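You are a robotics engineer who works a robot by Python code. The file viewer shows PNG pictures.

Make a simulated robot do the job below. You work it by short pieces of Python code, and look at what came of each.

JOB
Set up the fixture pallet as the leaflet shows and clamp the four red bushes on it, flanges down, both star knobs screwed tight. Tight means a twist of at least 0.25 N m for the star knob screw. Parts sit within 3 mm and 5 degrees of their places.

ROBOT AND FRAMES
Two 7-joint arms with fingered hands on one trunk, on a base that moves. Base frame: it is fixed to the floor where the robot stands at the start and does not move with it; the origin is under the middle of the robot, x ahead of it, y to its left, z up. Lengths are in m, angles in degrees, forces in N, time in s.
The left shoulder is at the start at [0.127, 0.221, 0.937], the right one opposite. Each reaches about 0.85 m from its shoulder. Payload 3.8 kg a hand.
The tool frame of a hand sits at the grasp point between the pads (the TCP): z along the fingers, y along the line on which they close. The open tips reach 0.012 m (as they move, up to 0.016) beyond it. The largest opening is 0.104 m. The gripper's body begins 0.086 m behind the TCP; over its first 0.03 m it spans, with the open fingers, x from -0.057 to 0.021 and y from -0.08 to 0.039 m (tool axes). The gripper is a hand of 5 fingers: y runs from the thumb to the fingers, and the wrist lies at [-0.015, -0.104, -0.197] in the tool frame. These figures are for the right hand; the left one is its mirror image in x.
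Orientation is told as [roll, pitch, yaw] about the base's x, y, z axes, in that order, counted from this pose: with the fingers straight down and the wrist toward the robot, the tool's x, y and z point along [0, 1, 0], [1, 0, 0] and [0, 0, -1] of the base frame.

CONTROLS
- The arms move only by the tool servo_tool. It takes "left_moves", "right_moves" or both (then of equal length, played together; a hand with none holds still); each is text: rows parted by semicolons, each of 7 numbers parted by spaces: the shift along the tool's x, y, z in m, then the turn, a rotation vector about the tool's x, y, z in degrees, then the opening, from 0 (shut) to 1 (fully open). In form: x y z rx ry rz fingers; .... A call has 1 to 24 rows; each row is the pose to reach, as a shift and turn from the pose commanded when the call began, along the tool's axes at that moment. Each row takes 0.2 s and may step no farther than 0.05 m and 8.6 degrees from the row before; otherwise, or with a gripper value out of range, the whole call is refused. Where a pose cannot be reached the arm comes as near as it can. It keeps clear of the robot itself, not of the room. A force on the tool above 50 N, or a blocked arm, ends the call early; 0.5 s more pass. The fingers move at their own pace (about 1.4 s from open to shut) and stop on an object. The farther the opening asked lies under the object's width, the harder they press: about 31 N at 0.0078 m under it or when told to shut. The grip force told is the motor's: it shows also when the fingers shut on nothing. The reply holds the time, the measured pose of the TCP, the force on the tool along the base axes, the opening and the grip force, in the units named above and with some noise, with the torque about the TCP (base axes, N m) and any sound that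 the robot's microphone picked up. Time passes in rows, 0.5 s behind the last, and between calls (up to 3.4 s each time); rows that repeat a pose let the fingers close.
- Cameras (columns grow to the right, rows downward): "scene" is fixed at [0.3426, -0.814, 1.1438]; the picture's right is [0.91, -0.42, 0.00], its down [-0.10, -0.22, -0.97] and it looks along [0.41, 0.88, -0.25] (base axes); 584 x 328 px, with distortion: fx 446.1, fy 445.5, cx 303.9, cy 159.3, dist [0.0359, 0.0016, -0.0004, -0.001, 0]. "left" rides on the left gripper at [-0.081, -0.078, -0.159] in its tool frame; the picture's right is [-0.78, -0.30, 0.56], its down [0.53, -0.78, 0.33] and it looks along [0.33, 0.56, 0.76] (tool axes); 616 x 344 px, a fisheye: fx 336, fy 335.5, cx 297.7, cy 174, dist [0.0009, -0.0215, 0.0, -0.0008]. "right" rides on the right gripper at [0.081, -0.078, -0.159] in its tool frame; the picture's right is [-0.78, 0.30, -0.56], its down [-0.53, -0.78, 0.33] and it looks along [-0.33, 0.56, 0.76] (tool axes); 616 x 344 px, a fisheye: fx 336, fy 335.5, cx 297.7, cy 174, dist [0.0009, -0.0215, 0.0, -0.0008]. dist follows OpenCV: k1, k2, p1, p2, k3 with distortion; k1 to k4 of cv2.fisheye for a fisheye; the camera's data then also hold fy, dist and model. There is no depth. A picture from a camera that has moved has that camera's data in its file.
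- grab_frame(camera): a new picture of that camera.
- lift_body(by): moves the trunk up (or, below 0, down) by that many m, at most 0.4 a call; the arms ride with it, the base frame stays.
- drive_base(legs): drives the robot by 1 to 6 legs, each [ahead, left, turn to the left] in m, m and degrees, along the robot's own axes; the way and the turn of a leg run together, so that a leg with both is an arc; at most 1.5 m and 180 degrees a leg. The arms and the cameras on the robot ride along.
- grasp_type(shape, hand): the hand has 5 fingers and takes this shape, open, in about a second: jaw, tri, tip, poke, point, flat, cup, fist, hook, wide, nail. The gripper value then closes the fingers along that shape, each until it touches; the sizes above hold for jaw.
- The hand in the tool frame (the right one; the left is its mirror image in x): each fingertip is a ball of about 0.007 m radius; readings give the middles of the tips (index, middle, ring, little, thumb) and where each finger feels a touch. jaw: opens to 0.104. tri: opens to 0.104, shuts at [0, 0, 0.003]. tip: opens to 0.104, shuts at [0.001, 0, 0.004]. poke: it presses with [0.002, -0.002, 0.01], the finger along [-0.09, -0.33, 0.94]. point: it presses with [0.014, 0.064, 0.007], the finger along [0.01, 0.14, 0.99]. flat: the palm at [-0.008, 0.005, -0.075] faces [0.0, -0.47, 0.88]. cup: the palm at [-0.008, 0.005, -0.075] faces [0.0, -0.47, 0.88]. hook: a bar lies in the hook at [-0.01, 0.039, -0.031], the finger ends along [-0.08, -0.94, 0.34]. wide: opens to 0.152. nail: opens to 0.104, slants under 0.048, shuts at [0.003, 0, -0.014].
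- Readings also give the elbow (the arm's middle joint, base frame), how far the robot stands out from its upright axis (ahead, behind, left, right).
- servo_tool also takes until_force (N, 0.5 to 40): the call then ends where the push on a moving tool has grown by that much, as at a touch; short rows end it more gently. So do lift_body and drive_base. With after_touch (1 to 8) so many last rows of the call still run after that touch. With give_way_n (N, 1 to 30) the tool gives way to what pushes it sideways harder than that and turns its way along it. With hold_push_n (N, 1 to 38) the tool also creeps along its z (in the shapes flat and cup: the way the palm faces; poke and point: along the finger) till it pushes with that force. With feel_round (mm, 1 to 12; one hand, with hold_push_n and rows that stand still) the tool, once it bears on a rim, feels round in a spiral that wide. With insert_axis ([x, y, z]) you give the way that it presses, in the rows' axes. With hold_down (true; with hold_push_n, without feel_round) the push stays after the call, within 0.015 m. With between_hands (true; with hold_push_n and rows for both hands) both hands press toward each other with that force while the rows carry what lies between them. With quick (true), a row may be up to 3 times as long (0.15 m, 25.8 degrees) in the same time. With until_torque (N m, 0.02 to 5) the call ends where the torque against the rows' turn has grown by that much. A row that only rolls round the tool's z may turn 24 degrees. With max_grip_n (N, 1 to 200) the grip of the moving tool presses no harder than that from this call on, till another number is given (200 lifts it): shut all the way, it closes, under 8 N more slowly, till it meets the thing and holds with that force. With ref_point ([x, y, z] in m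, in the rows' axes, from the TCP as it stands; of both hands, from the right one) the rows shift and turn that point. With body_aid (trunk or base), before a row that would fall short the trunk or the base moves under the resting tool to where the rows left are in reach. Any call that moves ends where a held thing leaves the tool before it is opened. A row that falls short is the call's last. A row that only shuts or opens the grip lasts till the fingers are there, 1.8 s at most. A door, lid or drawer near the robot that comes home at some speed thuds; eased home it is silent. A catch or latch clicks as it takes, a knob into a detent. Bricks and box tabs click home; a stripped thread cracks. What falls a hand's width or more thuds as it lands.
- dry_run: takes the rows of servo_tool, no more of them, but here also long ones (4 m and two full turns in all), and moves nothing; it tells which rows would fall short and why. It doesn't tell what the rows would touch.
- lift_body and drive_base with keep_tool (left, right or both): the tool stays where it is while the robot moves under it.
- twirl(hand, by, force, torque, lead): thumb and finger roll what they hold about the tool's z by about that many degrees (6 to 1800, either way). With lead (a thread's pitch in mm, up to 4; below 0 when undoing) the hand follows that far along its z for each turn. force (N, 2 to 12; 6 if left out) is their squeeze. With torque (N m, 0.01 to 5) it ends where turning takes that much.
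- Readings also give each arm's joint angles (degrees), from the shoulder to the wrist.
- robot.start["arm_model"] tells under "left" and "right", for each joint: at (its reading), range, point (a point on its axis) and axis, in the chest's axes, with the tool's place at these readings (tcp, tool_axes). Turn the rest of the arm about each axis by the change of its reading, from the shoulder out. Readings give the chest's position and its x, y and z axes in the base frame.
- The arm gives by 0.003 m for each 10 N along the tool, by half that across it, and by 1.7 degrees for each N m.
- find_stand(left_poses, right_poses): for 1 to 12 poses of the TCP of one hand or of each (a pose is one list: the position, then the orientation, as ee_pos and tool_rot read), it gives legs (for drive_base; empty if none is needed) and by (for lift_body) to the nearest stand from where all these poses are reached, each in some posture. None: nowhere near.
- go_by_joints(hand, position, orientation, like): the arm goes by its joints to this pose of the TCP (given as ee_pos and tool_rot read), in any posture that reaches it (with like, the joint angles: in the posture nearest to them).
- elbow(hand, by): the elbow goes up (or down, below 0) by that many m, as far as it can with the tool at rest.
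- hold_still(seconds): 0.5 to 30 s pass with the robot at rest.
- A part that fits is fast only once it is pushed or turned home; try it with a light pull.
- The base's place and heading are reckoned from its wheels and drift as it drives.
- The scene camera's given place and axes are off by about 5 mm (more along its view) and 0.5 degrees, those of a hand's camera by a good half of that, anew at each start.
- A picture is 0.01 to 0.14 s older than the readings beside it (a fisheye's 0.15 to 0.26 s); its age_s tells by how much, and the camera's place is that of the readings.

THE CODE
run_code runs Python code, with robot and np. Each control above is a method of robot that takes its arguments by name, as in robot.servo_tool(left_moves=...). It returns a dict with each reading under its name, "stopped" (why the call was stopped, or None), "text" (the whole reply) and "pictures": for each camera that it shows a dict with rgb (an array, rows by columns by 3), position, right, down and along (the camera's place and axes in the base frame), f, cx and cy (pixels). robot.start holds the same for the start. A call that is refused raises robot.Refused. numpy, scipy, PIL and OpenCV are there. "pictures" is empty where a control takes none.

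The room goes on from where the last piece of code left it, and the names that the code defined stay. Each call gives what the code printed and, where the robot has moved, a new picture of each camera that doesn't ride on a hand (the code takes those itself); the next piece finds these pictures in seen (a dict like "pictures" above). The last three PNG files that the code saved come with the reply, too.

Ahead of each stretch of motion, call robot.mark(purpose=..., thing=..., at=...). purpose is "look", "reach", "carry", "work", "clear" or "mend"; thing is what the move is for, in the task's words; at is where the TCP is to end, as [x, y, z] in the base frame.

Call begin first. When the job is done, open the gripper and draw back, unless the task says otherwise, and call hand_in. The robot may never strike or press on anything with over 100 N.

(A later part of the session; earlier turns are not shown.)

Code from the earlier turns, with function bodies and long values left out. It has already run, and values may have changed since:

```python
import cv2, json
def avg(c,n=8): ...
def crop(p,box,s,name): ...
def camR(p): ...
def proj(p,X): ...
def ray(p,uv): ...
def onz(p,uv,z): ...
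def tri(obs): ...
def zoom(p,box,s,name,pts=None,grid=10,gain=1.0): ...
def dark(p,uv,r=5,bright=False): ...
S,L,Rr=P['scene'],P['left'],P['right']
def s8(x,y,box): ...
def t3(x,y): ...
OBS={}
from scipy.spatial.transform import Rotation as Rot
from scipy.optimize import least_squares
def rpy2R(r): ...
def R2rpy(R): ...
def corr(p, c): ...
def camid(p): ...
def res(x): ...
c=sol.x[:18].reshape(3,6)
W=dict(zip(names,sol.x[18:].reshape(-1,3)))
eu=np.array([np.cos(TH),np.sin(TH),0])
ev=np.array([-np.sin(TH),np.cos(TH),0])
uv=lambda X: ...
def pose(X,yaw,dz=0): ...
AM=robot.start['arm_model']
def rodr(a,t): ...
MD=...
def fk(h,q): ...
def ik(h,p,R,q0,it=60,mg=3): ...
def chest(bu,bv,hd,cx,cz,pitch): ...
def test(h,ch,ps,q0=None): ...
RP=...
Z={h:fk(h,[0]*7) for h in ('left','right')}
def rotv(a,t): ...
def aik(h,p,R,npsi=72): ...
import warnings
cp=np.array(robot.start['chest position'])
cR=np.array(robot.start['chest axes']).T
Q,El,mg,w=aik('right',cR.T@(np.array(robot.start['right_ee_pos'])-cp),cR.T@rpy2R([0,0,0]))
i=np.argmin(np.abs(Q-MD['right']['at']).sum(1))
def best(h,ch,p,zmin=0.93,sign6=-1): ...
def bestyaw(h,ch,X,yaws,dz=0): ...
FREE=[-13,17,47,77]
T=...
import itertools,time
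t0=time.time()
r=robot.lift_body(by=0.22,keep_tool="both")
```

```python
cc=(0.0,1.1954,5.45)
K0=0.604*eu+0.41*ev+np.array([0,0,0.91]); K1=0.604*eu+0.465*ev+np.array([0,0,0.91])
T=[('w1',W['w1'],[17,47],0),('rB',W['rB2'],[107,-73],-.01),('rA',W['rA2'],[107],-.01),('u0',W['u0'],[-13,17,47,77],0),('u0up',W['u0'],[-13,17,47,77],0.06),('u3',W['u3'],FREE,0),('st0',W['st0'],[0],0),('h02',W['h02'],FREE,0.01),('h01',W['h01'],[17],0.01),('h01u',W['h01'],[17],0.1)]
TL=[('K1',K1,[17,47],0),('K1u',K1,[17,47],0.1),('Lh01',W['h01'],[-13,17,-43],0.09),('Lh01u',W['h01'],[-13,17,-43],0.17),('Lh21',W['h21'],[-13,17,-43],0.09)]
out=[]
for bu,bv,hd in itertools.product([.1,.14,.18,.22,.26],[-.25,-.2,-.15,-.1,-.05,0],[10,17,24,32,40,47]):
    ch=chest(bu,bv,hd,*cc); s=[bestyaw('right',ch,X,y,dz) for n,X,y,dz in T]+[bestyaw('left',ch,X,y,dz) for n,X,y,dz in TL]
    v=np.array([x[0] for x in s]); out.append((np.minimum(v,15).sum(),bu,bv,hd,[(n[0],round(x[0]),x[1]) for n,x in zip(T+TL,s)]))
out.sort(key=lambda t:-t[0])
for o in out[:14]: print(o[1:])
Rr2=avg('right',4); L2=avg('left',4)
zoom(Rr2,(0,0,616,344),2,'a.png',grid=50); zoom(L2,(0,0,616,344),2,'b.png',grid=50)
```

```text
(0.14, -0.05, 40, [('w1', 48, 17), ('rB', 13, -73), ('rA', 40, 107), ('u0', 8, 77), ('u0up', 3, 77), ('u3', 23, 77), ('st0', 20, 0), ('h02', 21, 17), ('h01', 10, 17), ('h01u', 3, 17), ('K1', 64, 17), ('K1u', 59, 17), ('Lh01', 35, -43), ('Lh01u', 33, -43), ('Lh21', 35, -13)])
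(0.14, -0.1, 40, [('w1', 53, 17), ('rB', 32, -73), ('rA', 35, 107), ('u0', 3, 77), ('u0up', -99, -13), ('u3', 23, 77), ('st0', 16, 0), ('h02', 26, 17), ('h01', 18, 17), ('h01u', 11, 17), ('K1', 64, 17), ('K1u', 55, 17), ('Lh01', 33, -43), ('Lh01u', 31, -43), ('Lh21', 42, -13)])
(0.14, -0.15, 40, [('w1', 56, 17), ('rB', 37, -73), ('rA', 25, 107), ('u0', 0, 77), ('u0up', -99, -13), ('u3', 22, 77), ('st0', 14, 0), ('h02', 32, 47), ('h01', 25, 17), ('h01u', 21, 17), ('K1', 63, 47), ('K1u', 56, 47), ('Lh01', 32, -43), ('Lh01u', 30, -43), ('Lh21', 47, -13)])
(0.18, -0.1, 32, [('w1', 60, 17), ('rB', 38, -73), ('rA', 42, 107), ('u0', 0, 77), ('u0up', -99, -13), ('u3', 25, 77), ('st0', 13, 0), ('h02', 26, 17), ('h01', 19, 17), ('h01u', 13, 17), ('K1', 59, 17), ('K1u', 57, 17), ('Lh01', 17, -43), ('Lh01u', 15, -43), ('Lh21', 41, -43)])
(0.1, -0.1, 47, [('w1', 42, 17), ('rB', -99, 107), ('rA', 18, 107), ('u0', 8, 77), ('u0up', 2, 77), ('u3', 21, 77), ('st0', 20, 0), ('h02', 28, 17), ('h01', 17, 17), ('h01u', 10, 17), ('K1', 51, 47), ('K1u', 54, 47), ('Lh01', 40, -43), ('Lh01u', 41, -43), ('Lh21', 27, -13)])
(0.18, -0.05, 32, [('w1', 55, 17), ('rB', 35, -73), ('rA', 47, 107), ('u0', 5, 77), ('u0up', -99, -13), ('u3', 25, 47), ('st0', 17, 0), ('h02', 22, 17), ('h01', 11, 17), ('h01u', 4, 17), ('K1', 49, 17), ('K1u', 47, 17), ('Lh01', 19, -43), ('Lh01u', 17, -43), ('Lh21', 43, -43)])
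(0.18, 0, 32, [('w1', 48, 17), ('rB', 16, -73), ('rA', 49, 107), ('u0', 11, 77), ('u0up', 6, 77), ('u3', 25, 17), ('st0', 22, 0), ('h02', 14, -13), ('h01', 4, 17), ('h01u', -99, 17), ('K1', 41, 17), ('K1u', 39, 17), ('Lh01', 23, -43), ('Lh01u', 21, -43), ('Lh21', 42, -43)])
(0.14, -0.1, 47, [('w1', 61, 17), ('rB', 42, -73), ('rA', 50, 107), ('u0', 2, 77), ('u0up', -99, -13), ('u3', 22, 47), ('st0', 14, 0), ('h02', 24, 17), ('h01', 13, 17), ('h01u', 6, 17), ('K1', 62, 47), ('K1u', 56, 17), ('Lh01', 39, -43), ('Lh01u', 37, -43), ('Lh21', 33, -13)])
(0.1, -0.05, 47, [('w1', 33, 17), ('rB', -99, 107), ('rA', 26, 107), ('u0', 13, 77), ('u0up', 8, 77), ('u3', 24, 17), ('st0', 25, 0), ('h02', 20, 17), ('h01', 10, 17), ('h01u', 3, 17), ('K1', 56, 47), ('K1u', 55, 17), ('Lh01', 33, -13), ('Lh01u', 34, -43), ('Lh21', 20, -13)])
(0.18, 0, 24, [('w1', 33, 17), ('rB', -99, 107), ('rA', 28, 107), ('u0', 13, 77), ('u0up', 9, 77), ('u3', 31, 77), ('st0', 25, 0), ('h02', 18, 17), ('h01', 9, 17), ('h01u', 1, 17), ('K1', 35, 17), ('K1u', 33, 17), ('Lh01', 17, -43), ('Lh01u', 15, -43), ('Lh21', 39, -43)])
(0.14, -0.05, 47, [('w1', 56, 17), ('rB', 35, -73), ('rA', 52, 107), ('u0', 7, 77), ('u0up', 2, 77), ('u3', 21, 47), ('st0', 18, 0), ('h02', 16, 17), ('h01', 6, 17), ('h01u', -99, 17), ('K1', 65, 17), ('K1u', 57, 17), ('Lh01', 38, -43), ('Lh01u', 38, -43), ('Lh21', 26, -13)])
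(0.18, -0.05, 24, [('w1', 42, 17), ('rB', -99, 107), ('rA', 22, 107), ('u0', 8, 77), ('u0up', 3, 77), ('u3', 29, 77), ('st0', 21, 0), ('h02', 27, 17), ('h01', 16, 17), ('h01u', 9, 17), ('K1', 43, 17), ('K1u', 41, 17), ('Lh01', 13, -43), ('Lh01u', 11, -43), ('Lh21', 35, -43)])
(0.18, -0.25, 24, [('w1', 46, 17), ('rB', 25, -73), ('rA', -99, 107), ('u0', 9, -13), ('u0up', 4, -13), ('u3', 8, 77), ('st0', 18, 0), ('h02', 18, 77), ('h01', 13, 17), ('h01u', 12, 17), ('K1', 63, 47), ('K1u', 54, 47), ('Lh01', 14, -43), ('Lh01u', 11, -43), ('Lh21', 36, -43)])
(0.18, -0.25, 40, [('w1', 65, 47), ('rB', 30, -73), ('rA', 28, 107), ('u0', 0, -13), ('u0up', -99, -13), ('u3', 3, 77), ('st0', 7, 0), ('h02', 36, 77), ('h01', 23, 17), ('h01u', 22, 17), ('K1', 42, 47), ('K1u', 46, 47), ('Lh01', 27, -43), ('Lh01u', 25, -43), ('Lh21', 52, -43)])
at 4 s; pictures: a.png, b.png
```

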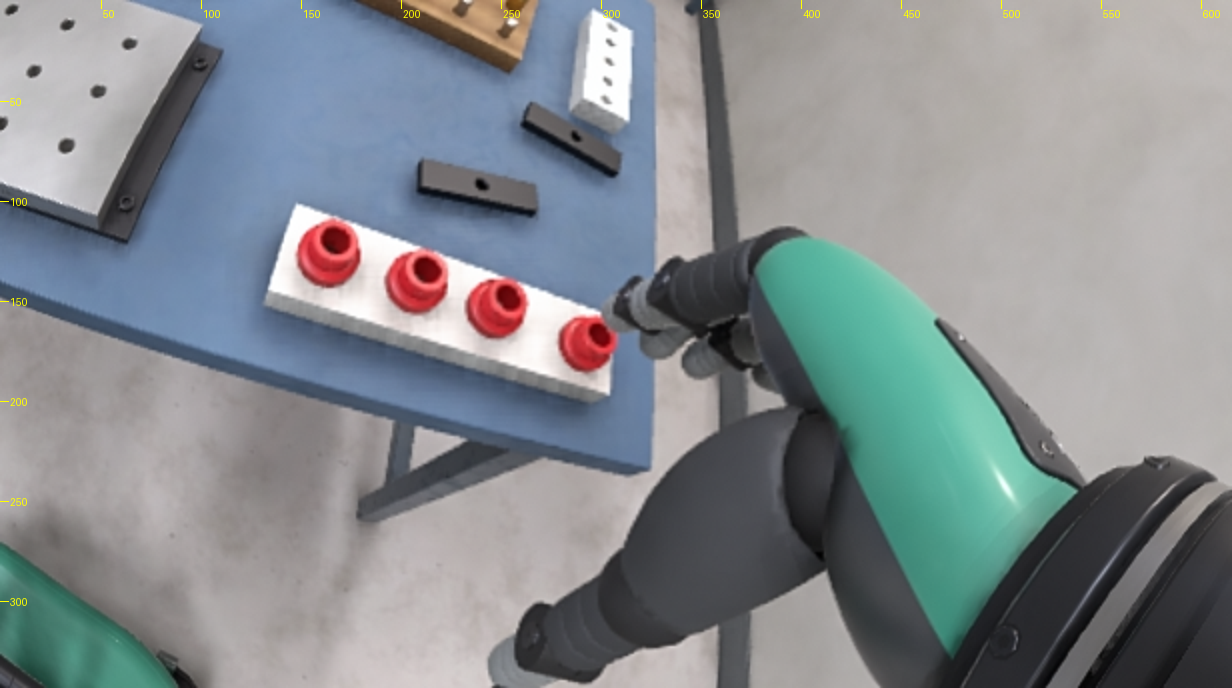

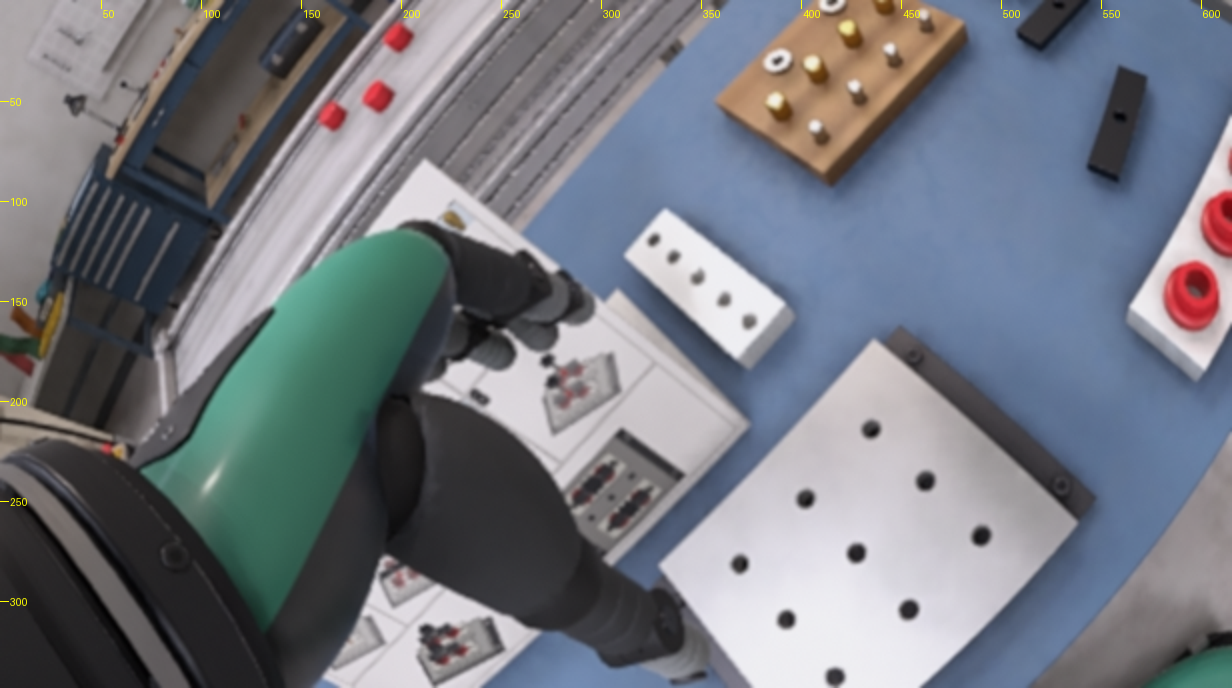

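```python
for st in [(0.17,-0.11,33),(0.17,-0.13,36),(0.16,-0.12,38)]:
  ch=chest(*st,*cc); print(st)
  for n,X,ys,dz in [('d0',W['d0'],[17,47],0),('w1',W['w1'],[17],0),('rB',W['rB2'],[107,-73],-.01),('rBu',W['rB2'],[107,-73],.08),('rA',W['rA2'],[107],-.01),('rAu',W['rA2'],[107],.08),('h02',W['h02'],[17,47],0.01),('h02u',W['h02'],[17,47],0.08),('h00',W['h00'],[17,47],0.01),('h01',W['h01'],[17],0.01),('h01u',W['h01'],[17],0.1),('st0',W['st0'],[0],0.0)]:
    for y in ys:
        b=best('right',ch,pose(X,y,dz)); print('  ',n,y,round(b[0]),None if b[1] is None else (b[1].round(),b[2].round(2)))
```

```text
(0.17, -0.11, 33)
   d0 17 52 (array([ 79.,  57., -94.,  92.,  44., -54.,  69.]), array([ 0.62, -0.32,  1.14]))
   d0 47 57 (array([ 67.,  60., -78.,  87.,  65., -41.,  19.]), array([ 0.61, -0.34,  1.12]))
   w1 17 57 (array([ 77.,  54., -89.,  59.,  67., -39.,  34.]), array([ 0.62, -0.3 ,  1.13]))
   rB 107 -99 None
   rB -73 38 (array([  83.,   46., -107.,   42.,   66.,  -77.,  112.]), array([ 0.63, -0.26,  1.14]))
   rBu 107 -99 None
   rBu -73 29 (array([  96.,   53., -111.,   54.,   67.,  -86.,  112.]), array([ 0.63, -0.29,  1.18]))
   rA 107 36 (array([ 79.,  23., -92.,  38., 124., -57., -75.]), array([ 0.62, -0.15,  1.11]))
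   rAu 107 49 (array([ 82.,  30., -81.,  51., 112., -65., -62.]), array([ 0.63, -0.18,  1.14]))
   h02 17 27 (array([  94.,    6., -116.,  110.,   49.,  -88.,  130.]), array([ 0.6 , -0.06,  1.17]))
   h02 47 26 (array([  91.,   19., -115.,  118.,   34.,  -73.,  102.]), array([ 0.62, -0.12,  1.16]))
   h02u 17 27 (array([ 113.,    4., -117.,  115.,   65.,  -82.,  133.]), array([ 0.58, -0.06,  1.27]))
   h02u 47 21 (array([ 118.,   12., -123.,  123.,   53.,  -62.,  113.]), array([ 0.6 , -0.1 ,  1.29]))
   h00 17 11 (array([ 112.,   17., -136.,  133.,   45.,  -78.,  144.]), array([ 0.62, -0.12,  1.25]))
   h00 47 7 (array([ 111.,   33., -139.,  137.,   24.,  -63.,  116.]), array([ 0.64, -0.2 ,  1.24]))
   h01 17 22 (array([  99.,   15., -122.,  122.,   46.,  -86.,  135.]), array([ 0.62, -0.1 ,  1.19]))
   h01u 17 15 (array([ 138.,    1., -131.,  129.,   74.,  -62.,  142.]), array([ 0.53, -0.08,  1.37]))
   st0 0 14 (array([-48.,  67.,  23., 130.,  21., -62.,  77.]), array([ 0.44, -0.48,  1.11]))
(0.17, -0.13, 36)
   d0 17 50 (array([ 79.,  59., -94.,  94.,  43., -56.,  72.]), array([ 0.64, -0.32,  1.14]))
   d0 47 54 (array([ 66.,  63., -77.,  90.,  62., -42.,  24.]), array([ 0.62, -0.35,  1.12]))
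   w1 17 62 (array([ 65.,  57., -72.,  64.,  58., -44.,  36.]), array([ 0.63, -0.32,  1.11]))
   rB 107 -99 None
   rB -73 36 (array([  84.,   51., -108.,   49.,   66.,  -79.,  117.]), array([ 0.65, -0.28,  1.14]))
   rBu 107 -99 None
   rBu -73 27 (array([  99.,   57., -113.,   60.,   68.,  -88.,  115.]), array([ 0.64, -0.31,  1.19]))
   rA 107 41 (array([ 74.,  27., -81.,  43., 113., -58., -69.]), array([ 0.63, -0.16,  1.1 ]))
   rAu 107 52 (array([ 82.,  33., -81.,  55., 111., -63., -59.]), array([ 0.65, -0.19,  1.14]))
   h02 17 26 (array([  94.,    5., -116.,  108.,   50.,  -89.,  131.]), array([ 0.6 , -0.06,  1.17]))
   h02 47 28 (array([  91.,   18., -114.,  116.,   35.,  -74.,  104.]), array([ 0.63, -0.11,  1.16]))
   h02u 17 26 (array([ 113.,    3., -117.,  113.,   66.,  -83.,  133.]), array([ 0.59, -0.05,  1.26]))
   h02u 47 22 (array([ 118.,   11., -123.,  122.,   54.,  -63.,  114.]), array([ 0.6 , -0.09,  1.29]))
   h00 17 12 (array([ 104.,   23., -129.,  132.,   43.,  -85.,  140.]), array([ 0.64, -0.14,  1.21]))
   h00 47 7 (array([ 110.,   32., -138.,  137.,   26.,  -65.,  118.]), array([ 0.65, -0.19,  1.23]))
   h01 17 23 (array([  99.,   14., -122.,  121.,   48.,  -87.,  136.]), array([ 0.62, -0.1 ,  1.19]))
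   h01u 17 17 (array([ 130.,    7., -126.,  127.,   72.,  -72.,  140.]), array([ 0.57, -0.09,  1.34]))
   st0 0 11 (array([-52.,  66.,  25., 133.,  18., -64.,  80.]), array([ 0.46, -0.49,  1.11]))
(0.16, -0.12, 38)
   d0 17 50 (array([ 80.,  63., -96.,  94.,  44., -54.,  72.]), array([ 0.63, -0.32,  1.15]))
   d0 47 55 (array([ 66.,  66., -78.,  89.,  65., -40.,  22.]), array([ 0.61, -0.34,  1.13]))
   w1 17 61 (array([ 66.,  60., -74.,  63.,  61., -42.,  34.]), array([ 0.62, -0.31,  1.11]))
   rB 107 -99 None
   rB -73 37 (array([  85.,   53., -110.,   46.,   69.,  -77.,  115.]), array([ 0.64, -0.27,  1.14]))
   rBu 107 -99 None
   rBu -73 31 (array([ 63.,   8.,  51.,  57., -72., -84.,  62.]), array([ 0.59, -0.11,  1.06]))
   rA 107 41 (array([ 75.,  30., -83.,  43., 117., -58., -71.]), array([ 0.63, -0.16,  1.1 ]))
   rAu 107 50 (array([ 83.,  37., -83.,  55., 114., -62., -61.]), array([ 0.64, -0.19,  1.14]))
   h02 17 28 (array([  96.,    9., -118.,  111.,   51.,  -87.,  132.]), array([ 0.6 , -0.05,  1.18]))
   h02 47 26 (array([  93.,   22., -116.,  118.,   35.,  -73.,  105.]), array([ 0.63, -0.11,  1.16]))
   h02u 17 27 (array([ 115.,    7., -120.,  116.,   66.,  -82.,  134.]), array([ 0.58, -0.05,  1.27]))
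   h02u 47 20 (array([ 120.,   14., -126.,  124.,   53.,  -62.,  115.]), array([ 0.6 , -0.09,  1.3 ]))
   h00 17 10 (array([ 106.,   27., -132.,  134.,   42.,  -84.,  140.]), array([ 0.64, -0.14,  1.22]))
   h00 47 6 (array([ 104.,   43., -134.,  138.,   23.,  -67.,  110.]), array([ 0.65, -0.22,  1.21]))
   h01 17 21 (array([ 101.,   18., -124.,  123.,   47.,  -86.,  137.]), array([ 0.62, -0.09,  1.2 ]))
   h01u 17 14 (array([ 132.,   10., -130.,  130.,   71.,  -70.,  140.]), array([ 0.57, -0.09,  1.35]))
   st0 0 12 (array([-49.,  56.,  27., 132.,  19., -64.,  70.]), array([ 0.42, -0.48,  1.08]))
at 4 s; pictures: none, as the robot has not moved
```

```python
b=0.16*eu-0.12*ev; disp=b[:2]-np.array([-0.0027,0.0035]); th=np.radians(36)
c_,s_=np.cos(-th/2),np.sin(-th/2); leg=np.array([c_*disp[0]-s_*disp[1],s_*disp[0]+c_*disp[1]])/np.sinc(th/2/np.pi)
print(b,leg)
robot.mark(purpose="reach",thing="steel dowel pins (stand at the table)",at=[0.67,-0.03,1.078])
r=robot.drive_base(legs=[[float(leg[0]),float(leg[1]),36.0]]); print(r['text'])
R3=avg('right',6); L3=avg('left',6)
zoom(R3,(0,0,616,344),3,'a.png',grid=50); zoom(L3,(0,0,616,344),3,'b.png',grid=50)
```

```text
[ 0.1883 -0.0673  0.    ] [ 0.1625 -0.1285]
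time_s: 6.2
left_ee_pos: [0.5588, 0.3861, 1.1046]
left_tool_rot: [-0.1, 0.1, 35.7]
left_force: [0.1, -0.7, -0.7]
left_ft_torque: [-0.02, 0.03, 0.01]
left_finger_gap: 0.1038
left_gripper_force: 0.0
left_shape: jaw
left_fingertips: [[-0.0056, 0.0582, 0.0033], [0.0103, 0.0588, 0.0042], [0.0278, 0.06, -0.0001], [0.0429, 0.0581, -0.0194], [0.0, -0.0585, 0.0032]]
left_joint angles: [96.2, 46.3, -73.0, 101.4, 64.2, -84.9, 52.4]
left_elbow: [0.1623, 0.417, 1.2027]
right_ee_pos: [0.669, -0.0322, 1.0781]
right_tool_rot: [0.1, 0.1, 35.7]
right_force: [0.0, 0.4, 0.6]
right_ft_torque: [0.02, 0.02, 0.02]
right_finger_gap: 0.1038
right_gripper_force: 0.1
right_shape: jaw
right_fingertips: [[0.0061, 0.0575, 0.003], [-0.011, 0.0592, 0.0043], [-0.0281, 0.0582, -0.0005], [-0.0425, 0.0564, -0.0185], [-0.0004, -0.0588, 0.0021]]
right_joint angles: [4.6, 113.3, 13.5, 136.9, 83.3, -58.7, 59.2]
right_elbow: [0.5273, -0.4247, 1.3142]
trunk travel left (down, up): [-0.267, 0.189]
robot x, y, heading: [0.1871, -0.071, 35.7]
stands out: [0.641, 0.37, 0.486, 0.565]
chest position: [0.1885, -0.0709, 1.1964]
chest axes: [[0.8087, 0.5803, -0.096], [-0.583, 0.8125, 0.0003], [0.0781, 0.0557, 0.9954]]
at 6 s; pictures: scene, a.png, b.png
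```

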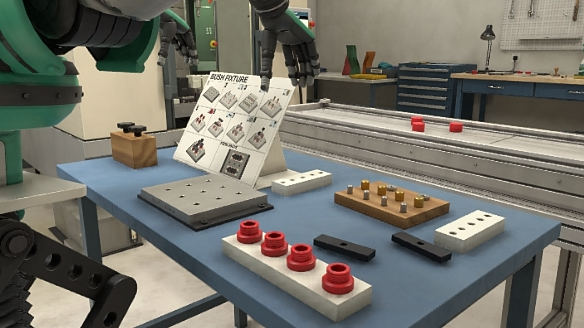

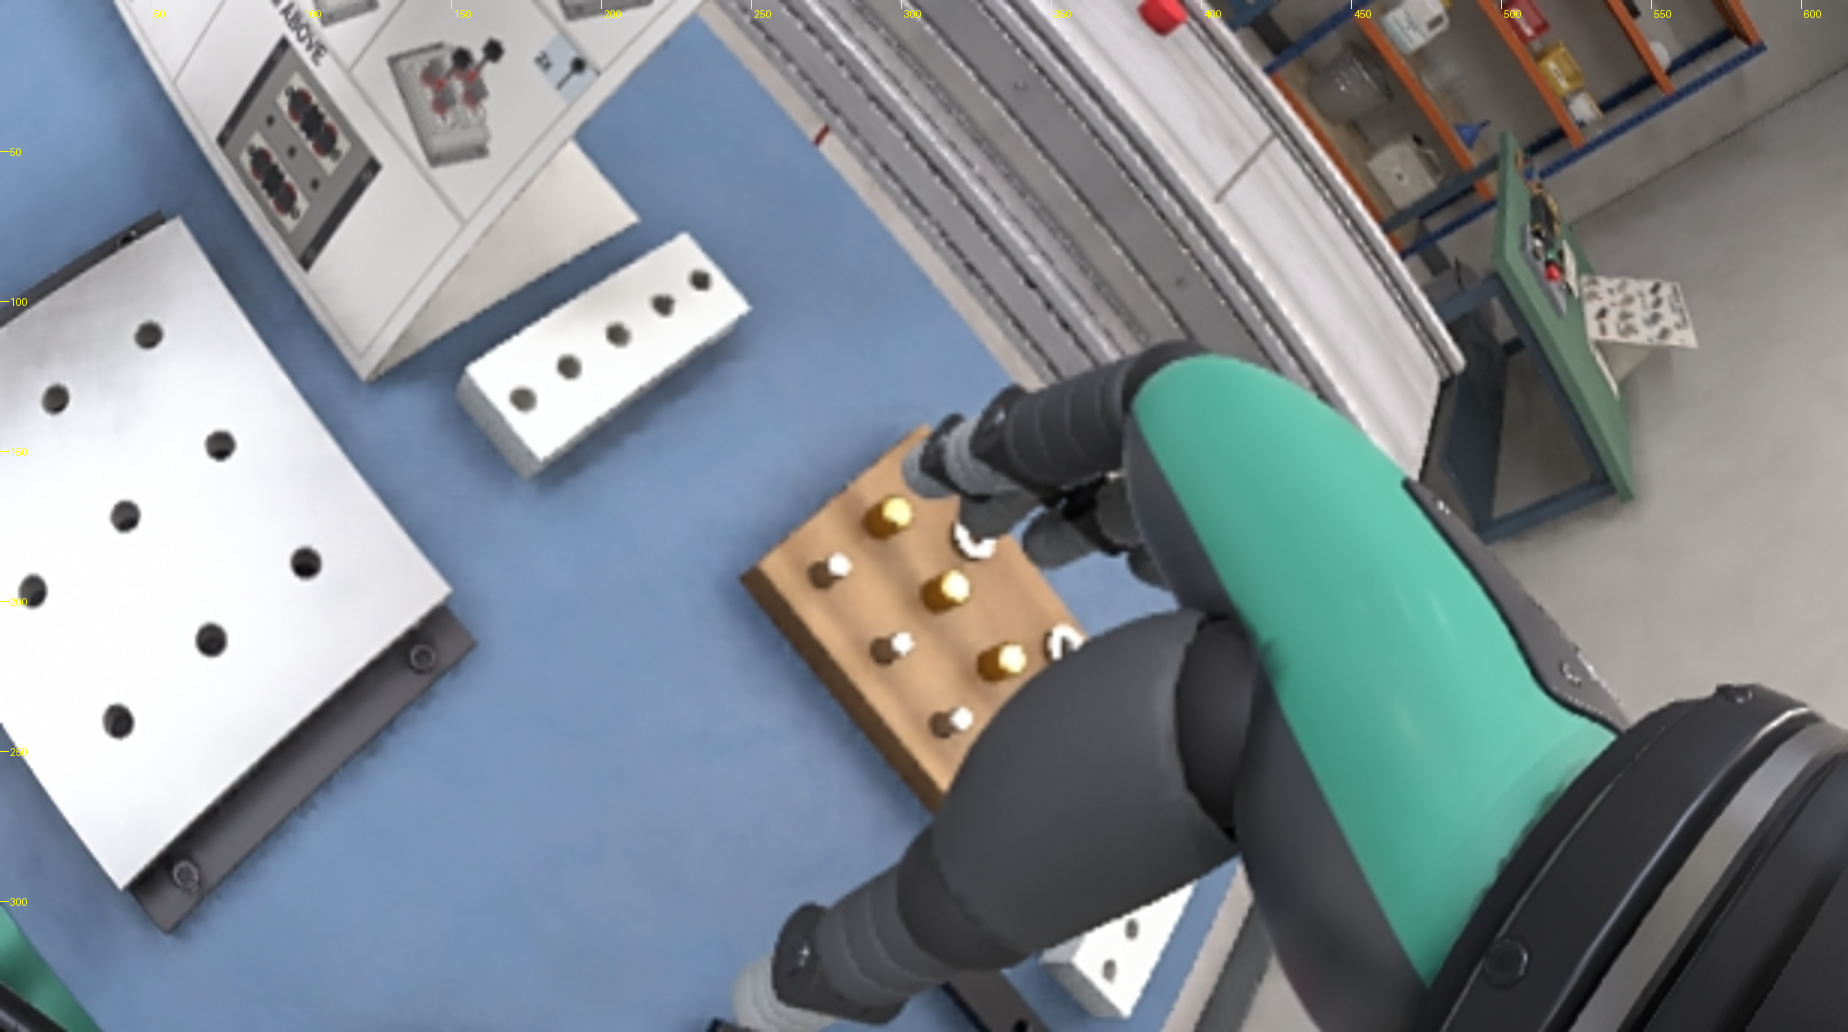

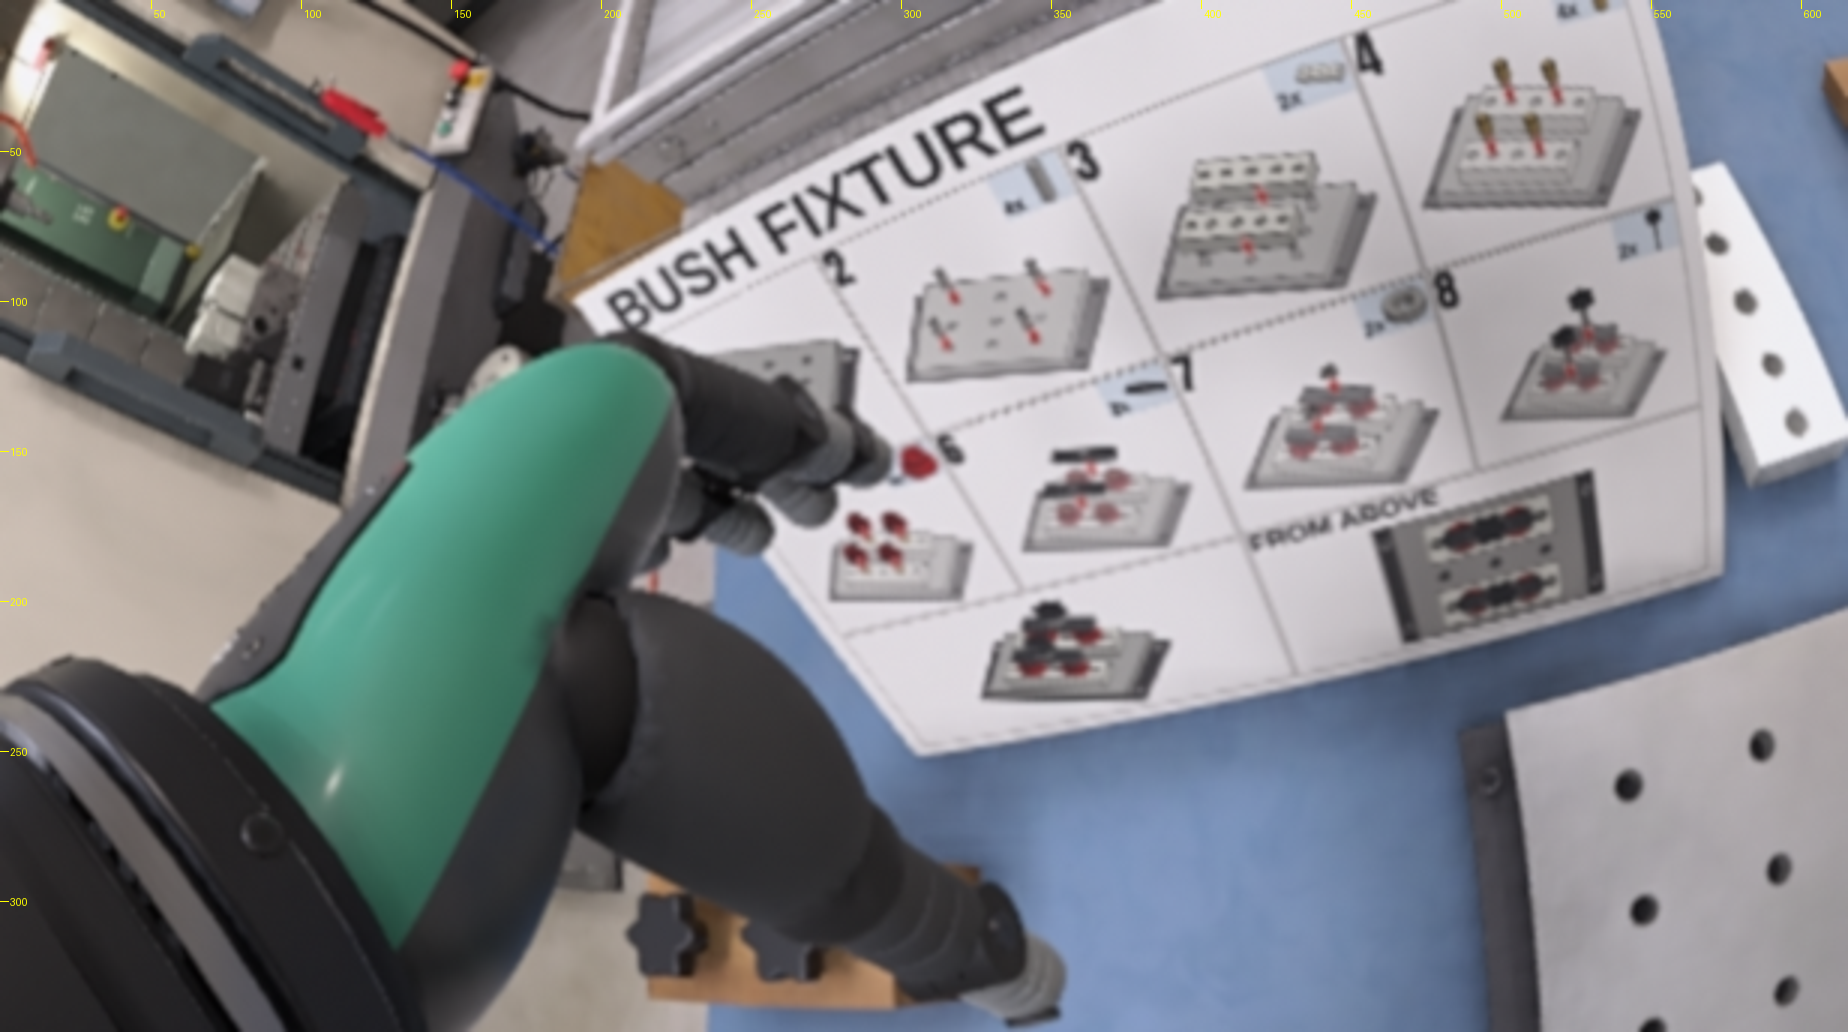

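```python
L3=avg('left',16); R3=avg('right',16); S3=avg('scene',10)
def sharp(p,a=1.2,s=1.2):
    q=dict(p); q['rgb']=p['rgb']+a*(p['rgb']-cv2.GaussianBlur(p['rgb'],(0,0),s)); return q
zoom(sharp(L3),(265,0,570,135),6,'a.png',grid=0); zoom(sharp(L3),(265,85,570,240),6,'b.png',grid=0); zoom(R3,(50,0,220,100),10,'c.png',grid=0)
```

```text
at 6 s; pictures: a.png, b.png, c.png
```

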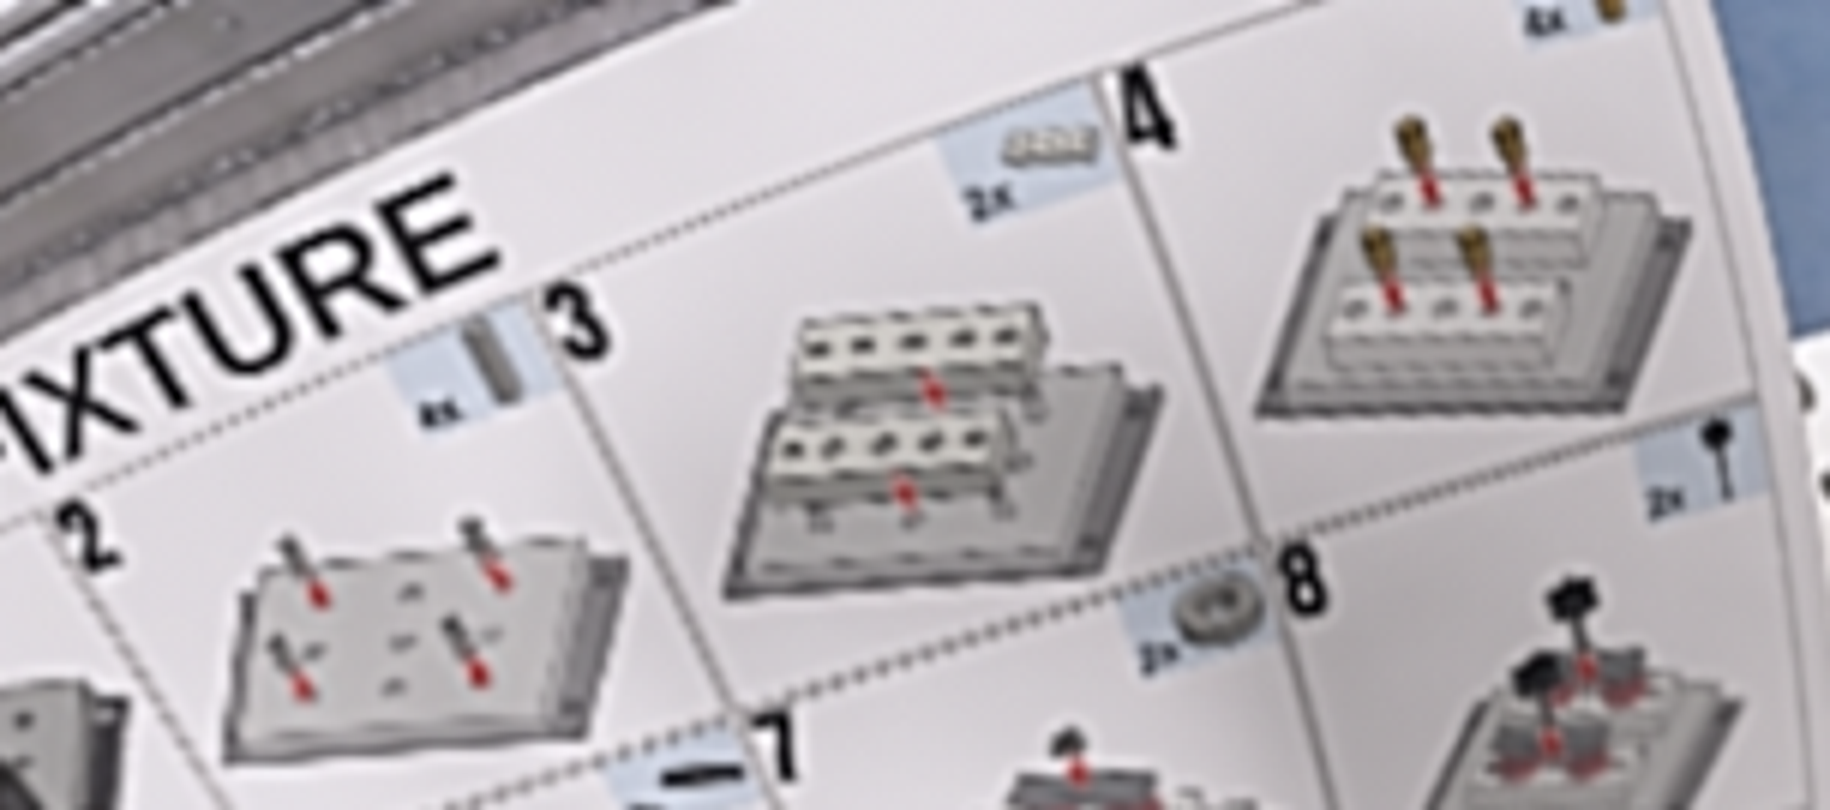

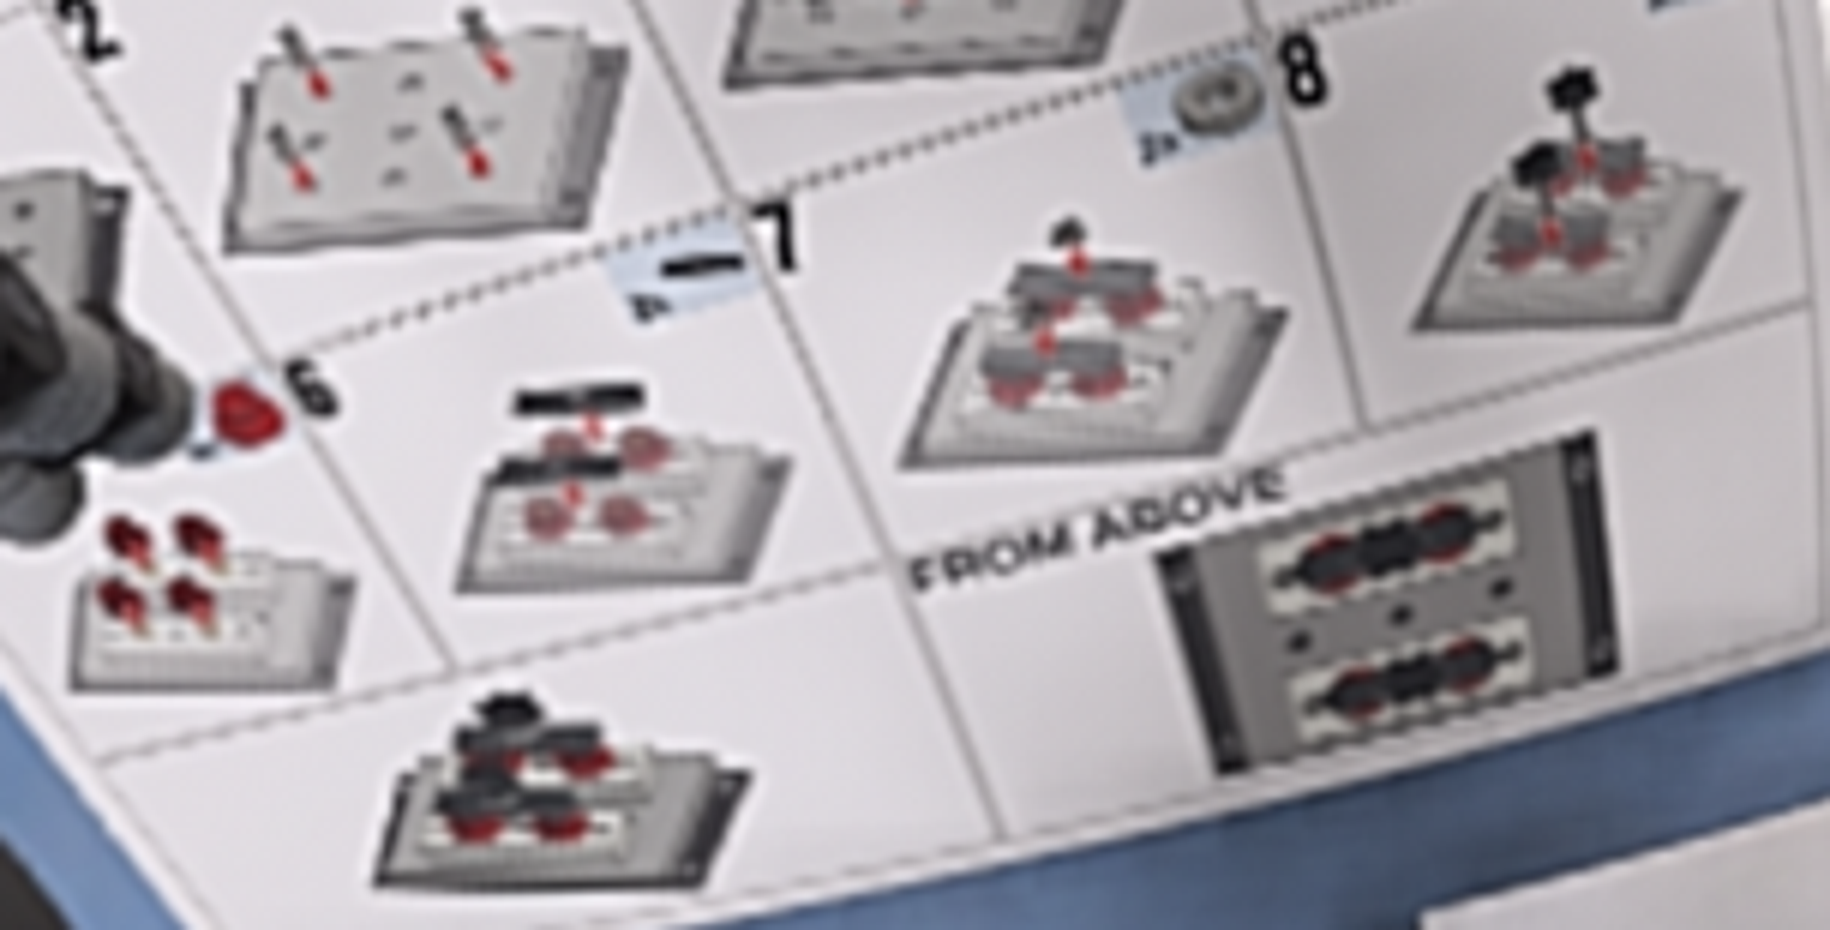

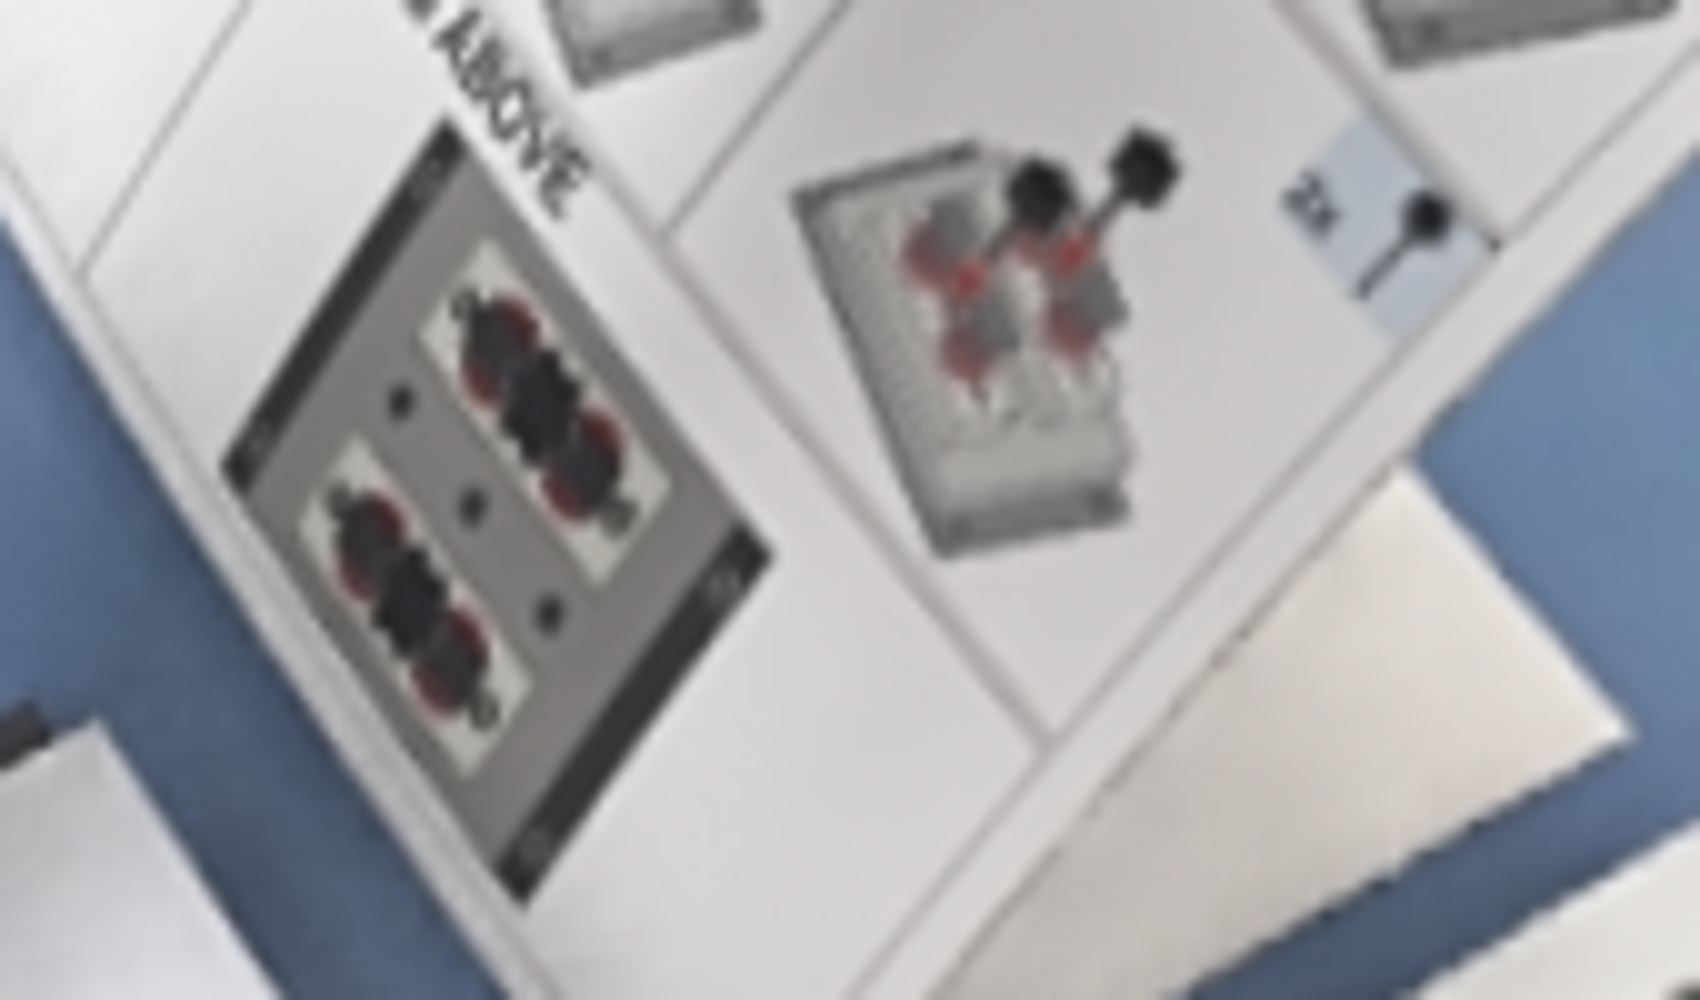

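```python
PICS=[dict(k='s',p=S,ep=0,o={}),dict(k='l',p=L,ep=0,o={}),dict(k='r',p=Rr,ep=0,o={})]
for n,o in OBS.items():
    if n=='rB4': continue
    for p,u_ in o: PICS[camid(p)]['o'][n]=np.array(u_)
o={}
for n,xy in {'h22':(148,334),'h12':(55,398),'h21':(220,445),'h11':(125,515),'h01':(33,591),'h20':(305,562),'h10':(211,640),'h00':(118,720),'rA0':(522,398),'rA1':(568,366),'rA2':(617,334),'rA3':(662,304),'rA4':(700,279),'rB0':(1109,969),'rB1':(1131,929)}.items(): o[n]=dark(R3,t3(*xy),8 if n[0]=='h' else (6 if n[1]=='A' else 4))
for n,xy in {'d0':(838,565),'d1':(901,642),'d2':(960,718),'b0':(897,511),'b1':(954,584),'b2':(1011,658),'pc00':(122,888),'pc10':(452,592),'pc11':(178,215),'wb0':(756,571)}.items(): o[n]=t3(*xy)
PICS.append(dict(k='r',p=R3,ep=1,o=o))
o={}
for n,xy in {'h22':(1628,785),'h21':(1761,744),'h12':(1643,910),'h11':(1778,868),'h01':(1786,990),'rA0':(1796,422),'rA1':(1772,364),'rA2':(1745,301),'rA3':(1717,243)}.items(): o[n]=dark(L3,t3(*xy),7 if n[0]=='h' else 6)
o['pc11']=t3(1505,712); o['lf_br']=t3(1722,572)
PICS.append(dict(k='l',p=L3,ep=1,o=o))
CAL={'s':c[0].copy(),'l':c[1].copy(),'r':c[2].copy()}; EP=np.zeros(3)
def moved(p,e):
    q=dict(p); Rz=rodr(np.array([0,0,1.]),e[2]); q['position']=Rz@p['position']+np.array([e[0],e[1],0])
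    for k in ('right','down','along'): q[k]=Rz@p[k]
    return q
def camfor(P_,cal,ep,d=None):
    q=corr(P_['p'],cal[P_['k']]+(0 if d is None else d))
    return moved(q,ep) if P_['ep']==0 else q
FLAT=[lambda n:n[0]=='h' or n[:2]=='pc',lambda n:n[:2] in('rA','rB'),lambda n:n[0]=='u']
from scipy.sparse import lil_matrix
def BA(verbose=True):
    global CAL,EP
    cnt={}
    for P_ in PICS:
        for n in P_['o']: cnt[n]=cnt.get(n,0)+1
    nm=[n for n in cnt if cnt[n]>=2]; ix={n:i for i,n in enumerate(nm)}
    X0=np.array([W[n] if n in W else tri([(camfor(P_,CAL,EP),P_['o'][n]) for P_ in PICS if n in P_['o']])[0] for n in nm])
    NP=len(PICS); ob=[[n for n in P_['o'] if n in ix] for P_ in PICS]
    UV=[np.array([P_['o'][n] for n in o]) for P_,o in zip(PICS,ob)]; II=[[ix[n] for n in o] for o in ob]
    SG=[np.array([0.25 if n[0] in 'hr' else 0.6 for n in o])[:,None]*(1.5 if P_['k']=='s' else 1) for P_,o in zip(PICS,ob)]
    fl=[[ix[n] for n in nm if f(n)] for f in FLAT]
    def unpack(x): return dict(s=x[:6],l=x[6:12],r=x[12:18]),x[18:21],x[21:21+6*NP].reshape(-1,6),x[21+6*NP:].reshape(-1,3)
    def res(x):
        cal,ep,d,X=unpack(x); r=[]
        for i,P_ in enumerate(PICS): r.append(((proj(camfor(P_,cal,ep,d[i]),X[II[i]])-UV[i])/SG[i]).ravel())
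        r+=[cal['s']/np.r_[.004,.004,.007,[np.radians(.5)]*3]]+[cal[k]/np.r_[[.003]*3,[np.radians(.35)]*3] for k in 'lr']
        r+=[ep/np.array([.015,.015,.02]),(d/np.r_[[.0003]*3,[np.radians(.05)]*3]).ravel()]
        for f in fl: r.append((X[f,2]-X[f,2].mean())/.0003)
        r+=[np.atleast_1d(g(lambda n:X[ix[n]],cal)) for g in EXTRA]
        return np.concatenate(r)
    x0=np.r_[CAL['s'],CAL['l'],CAL['r'],EP,np.concatenate([P_.get('d',np.zeros(6)) for P_ in PICS]),X0.ravel()]
    s=least_squares(res,x0,x_scale=0.001,loss='soft_l1',max_nfev=25)
    CAL,EP,d,X=unpack(s.x)
    for P_,di in zip(PICS,d): P_['d']=di
    W.update(dict(zip(nm,X)))
    cov=np.linalg.inv(s.jac.T@s.jac); sd=np.sqrt(np.diag(cov))
    if verbose:
        for j,k in enumerate('slr'): print(k,CAL[k][:3]*1000,np.degrees(CAL[k][3:]),'sd',(sd[6*j:6*j+3]*1000).round(1))
        print('ep',EP[:2]*1000,np.degrees(EP[2]),'rms',np.sqrt(np.mean(s.fun**2)))
        for i,P_ in enumerate(PICS):
            e=proj(camfor(P_,CAL,EP,d[i]),X[II[i]])-UV[i]; print(i,P_['k'],np.sqrt((e**2).mean()).round(2),[(n,v.round(1)) for n,v in zip(ob[i],e) if np.abs(v).max()>1],(d[i][:3]*1000).round(1),np.degrees(d[i][3:]).round(2))
    return dict(zip(nm,sd[21+6*NP:].reshape(-1,3)))
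EXTRA=[]
sd=BA()
for n in ['h00','h02','h20','h22','h11','d0','d1','d2','d3','b0','b1','b2','wb0','wb1','rA0','rA4','rB0','rB3']: print(n,W[n],uv(W[n]),(sd[n]*1000).round(1))
zoom(R3,(240,130,380,270),9,'a.png')
```

```text
s [ 2.1523 -0.5389  1.9822] [-0.1119  0.6668 -0.1365] sd [3.6 2.9 5.5]
l [-0.3598  0.7677 -0.7544] [-0.2468 -0.1229 -0.0019] sd [2.6 2.3 2.2]
r [-0.2141  0.6901  0.4595] [-0.1166  0.0482  0.202 ] sd [2.1 2.2 2.1]
ep [-0.0292  2.6817] -0.45986223163695616 rms 0.3351744213008461
0 s 0.29 [('wb1', array([-1.3,  0.4]))] [ 0. -0.  0.] [-0.  0. -0.]
1 l 0.17 [] [-0.1  0.1  0.1] [-0.01 -0.04  0.02]
2 r 0.15 [] [0.1 0.1 0.1] [-0.04  0.04 -0.01]
3 r 0.12 [] [-0.1 -0.1 -0.1] [ 0.03 -0.03  0.01]
4 l 0.1 [] [ 0.1 -0.1 -0.1] [ 0.01  0.03 -0.02]
h00 [0.5208 0.0717 0.8253] [ 0.5187 -0.0856  0.8253] [2.4 2.2 3.7]
h02 [0.4837 0.1947 0.8252] [0.5197 0.0429 0.8252] [2.6 2.5 3.7]
h20 [0.6207 0.1017 0.8252] [ 0.623  -0.0864  0.8252] [2.3 2.2 3.7]
h22 [0.5839 0.2246 0.8252] [0.6242 0.0419 0.8252] [2.4 2.5 3.7]
h11 [0.5524 0.1481 0.8252] [ 0.5714 -0.0219  0.8252] [2.4 2.3 3.7]
d0 [0.8521 0.0074 0.8385] [ 0.8162 -0.2449  0.8385] [3.4 2.6 4.2]
d1 [ 0.8641 -0.0409  0.8385] [ 0.8133 -0.2946  0.8385] [3.4 2.7 4.1]
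d2 [ 0.8756 -0.0897  0.8382] [ 0.8099 -0.3446  0.8382] [3.5 2.9 4.1]
d3 [ 0.8877 -0.1381  0.8379] [ 0.8072 -0.3944  0.8379] [3.6 3.2 4.1]
b0 [0.9004 0.0196 0.8398] [ 0.8659 -0.2475  0.8398] [3.8 2.7 4.2]
b1 [ 0.913  -0.0285  0.8391] [ 0.8637 -0.2972  0.8391] [3.8 2.8 4.2]
b2 [ 0.9249 -0.0776  0.8391] [ 0.8606 -0.3476  0.8391] [3.8 3.  4.1]
wb0 [0.8191 0.0226 0.8206] [ 0.7891 -0.2206  0.8206] [3.3 2.5 4.4]
wb1 [ 0.8678 -0.1678  0.8201] [ 0.7793 -0.4169  0.8201] [3.8 3.3 4.2]
rA0 [0.7445 0.1407 0.8231] [ 0.7528 -0.0858  0.8231] [2.6 2.4 3.8]
rA4 [0.867  0.1782 0.823 ] [ 0.8809 -0.0862  0.823 ] [3.3 2.6 3.9]
rB0 [ 0.8978 -0.2654  0.8231] [ 0.7792 -0.519   0.8231] [3.4 3.7 3.8]
rB3 [ 0.9925 -0.2379  0.8231] [ 0.8777 -0.5207  0.8231] [4.1 3.8 3.9]
at 6 s; pictures: a.png
```

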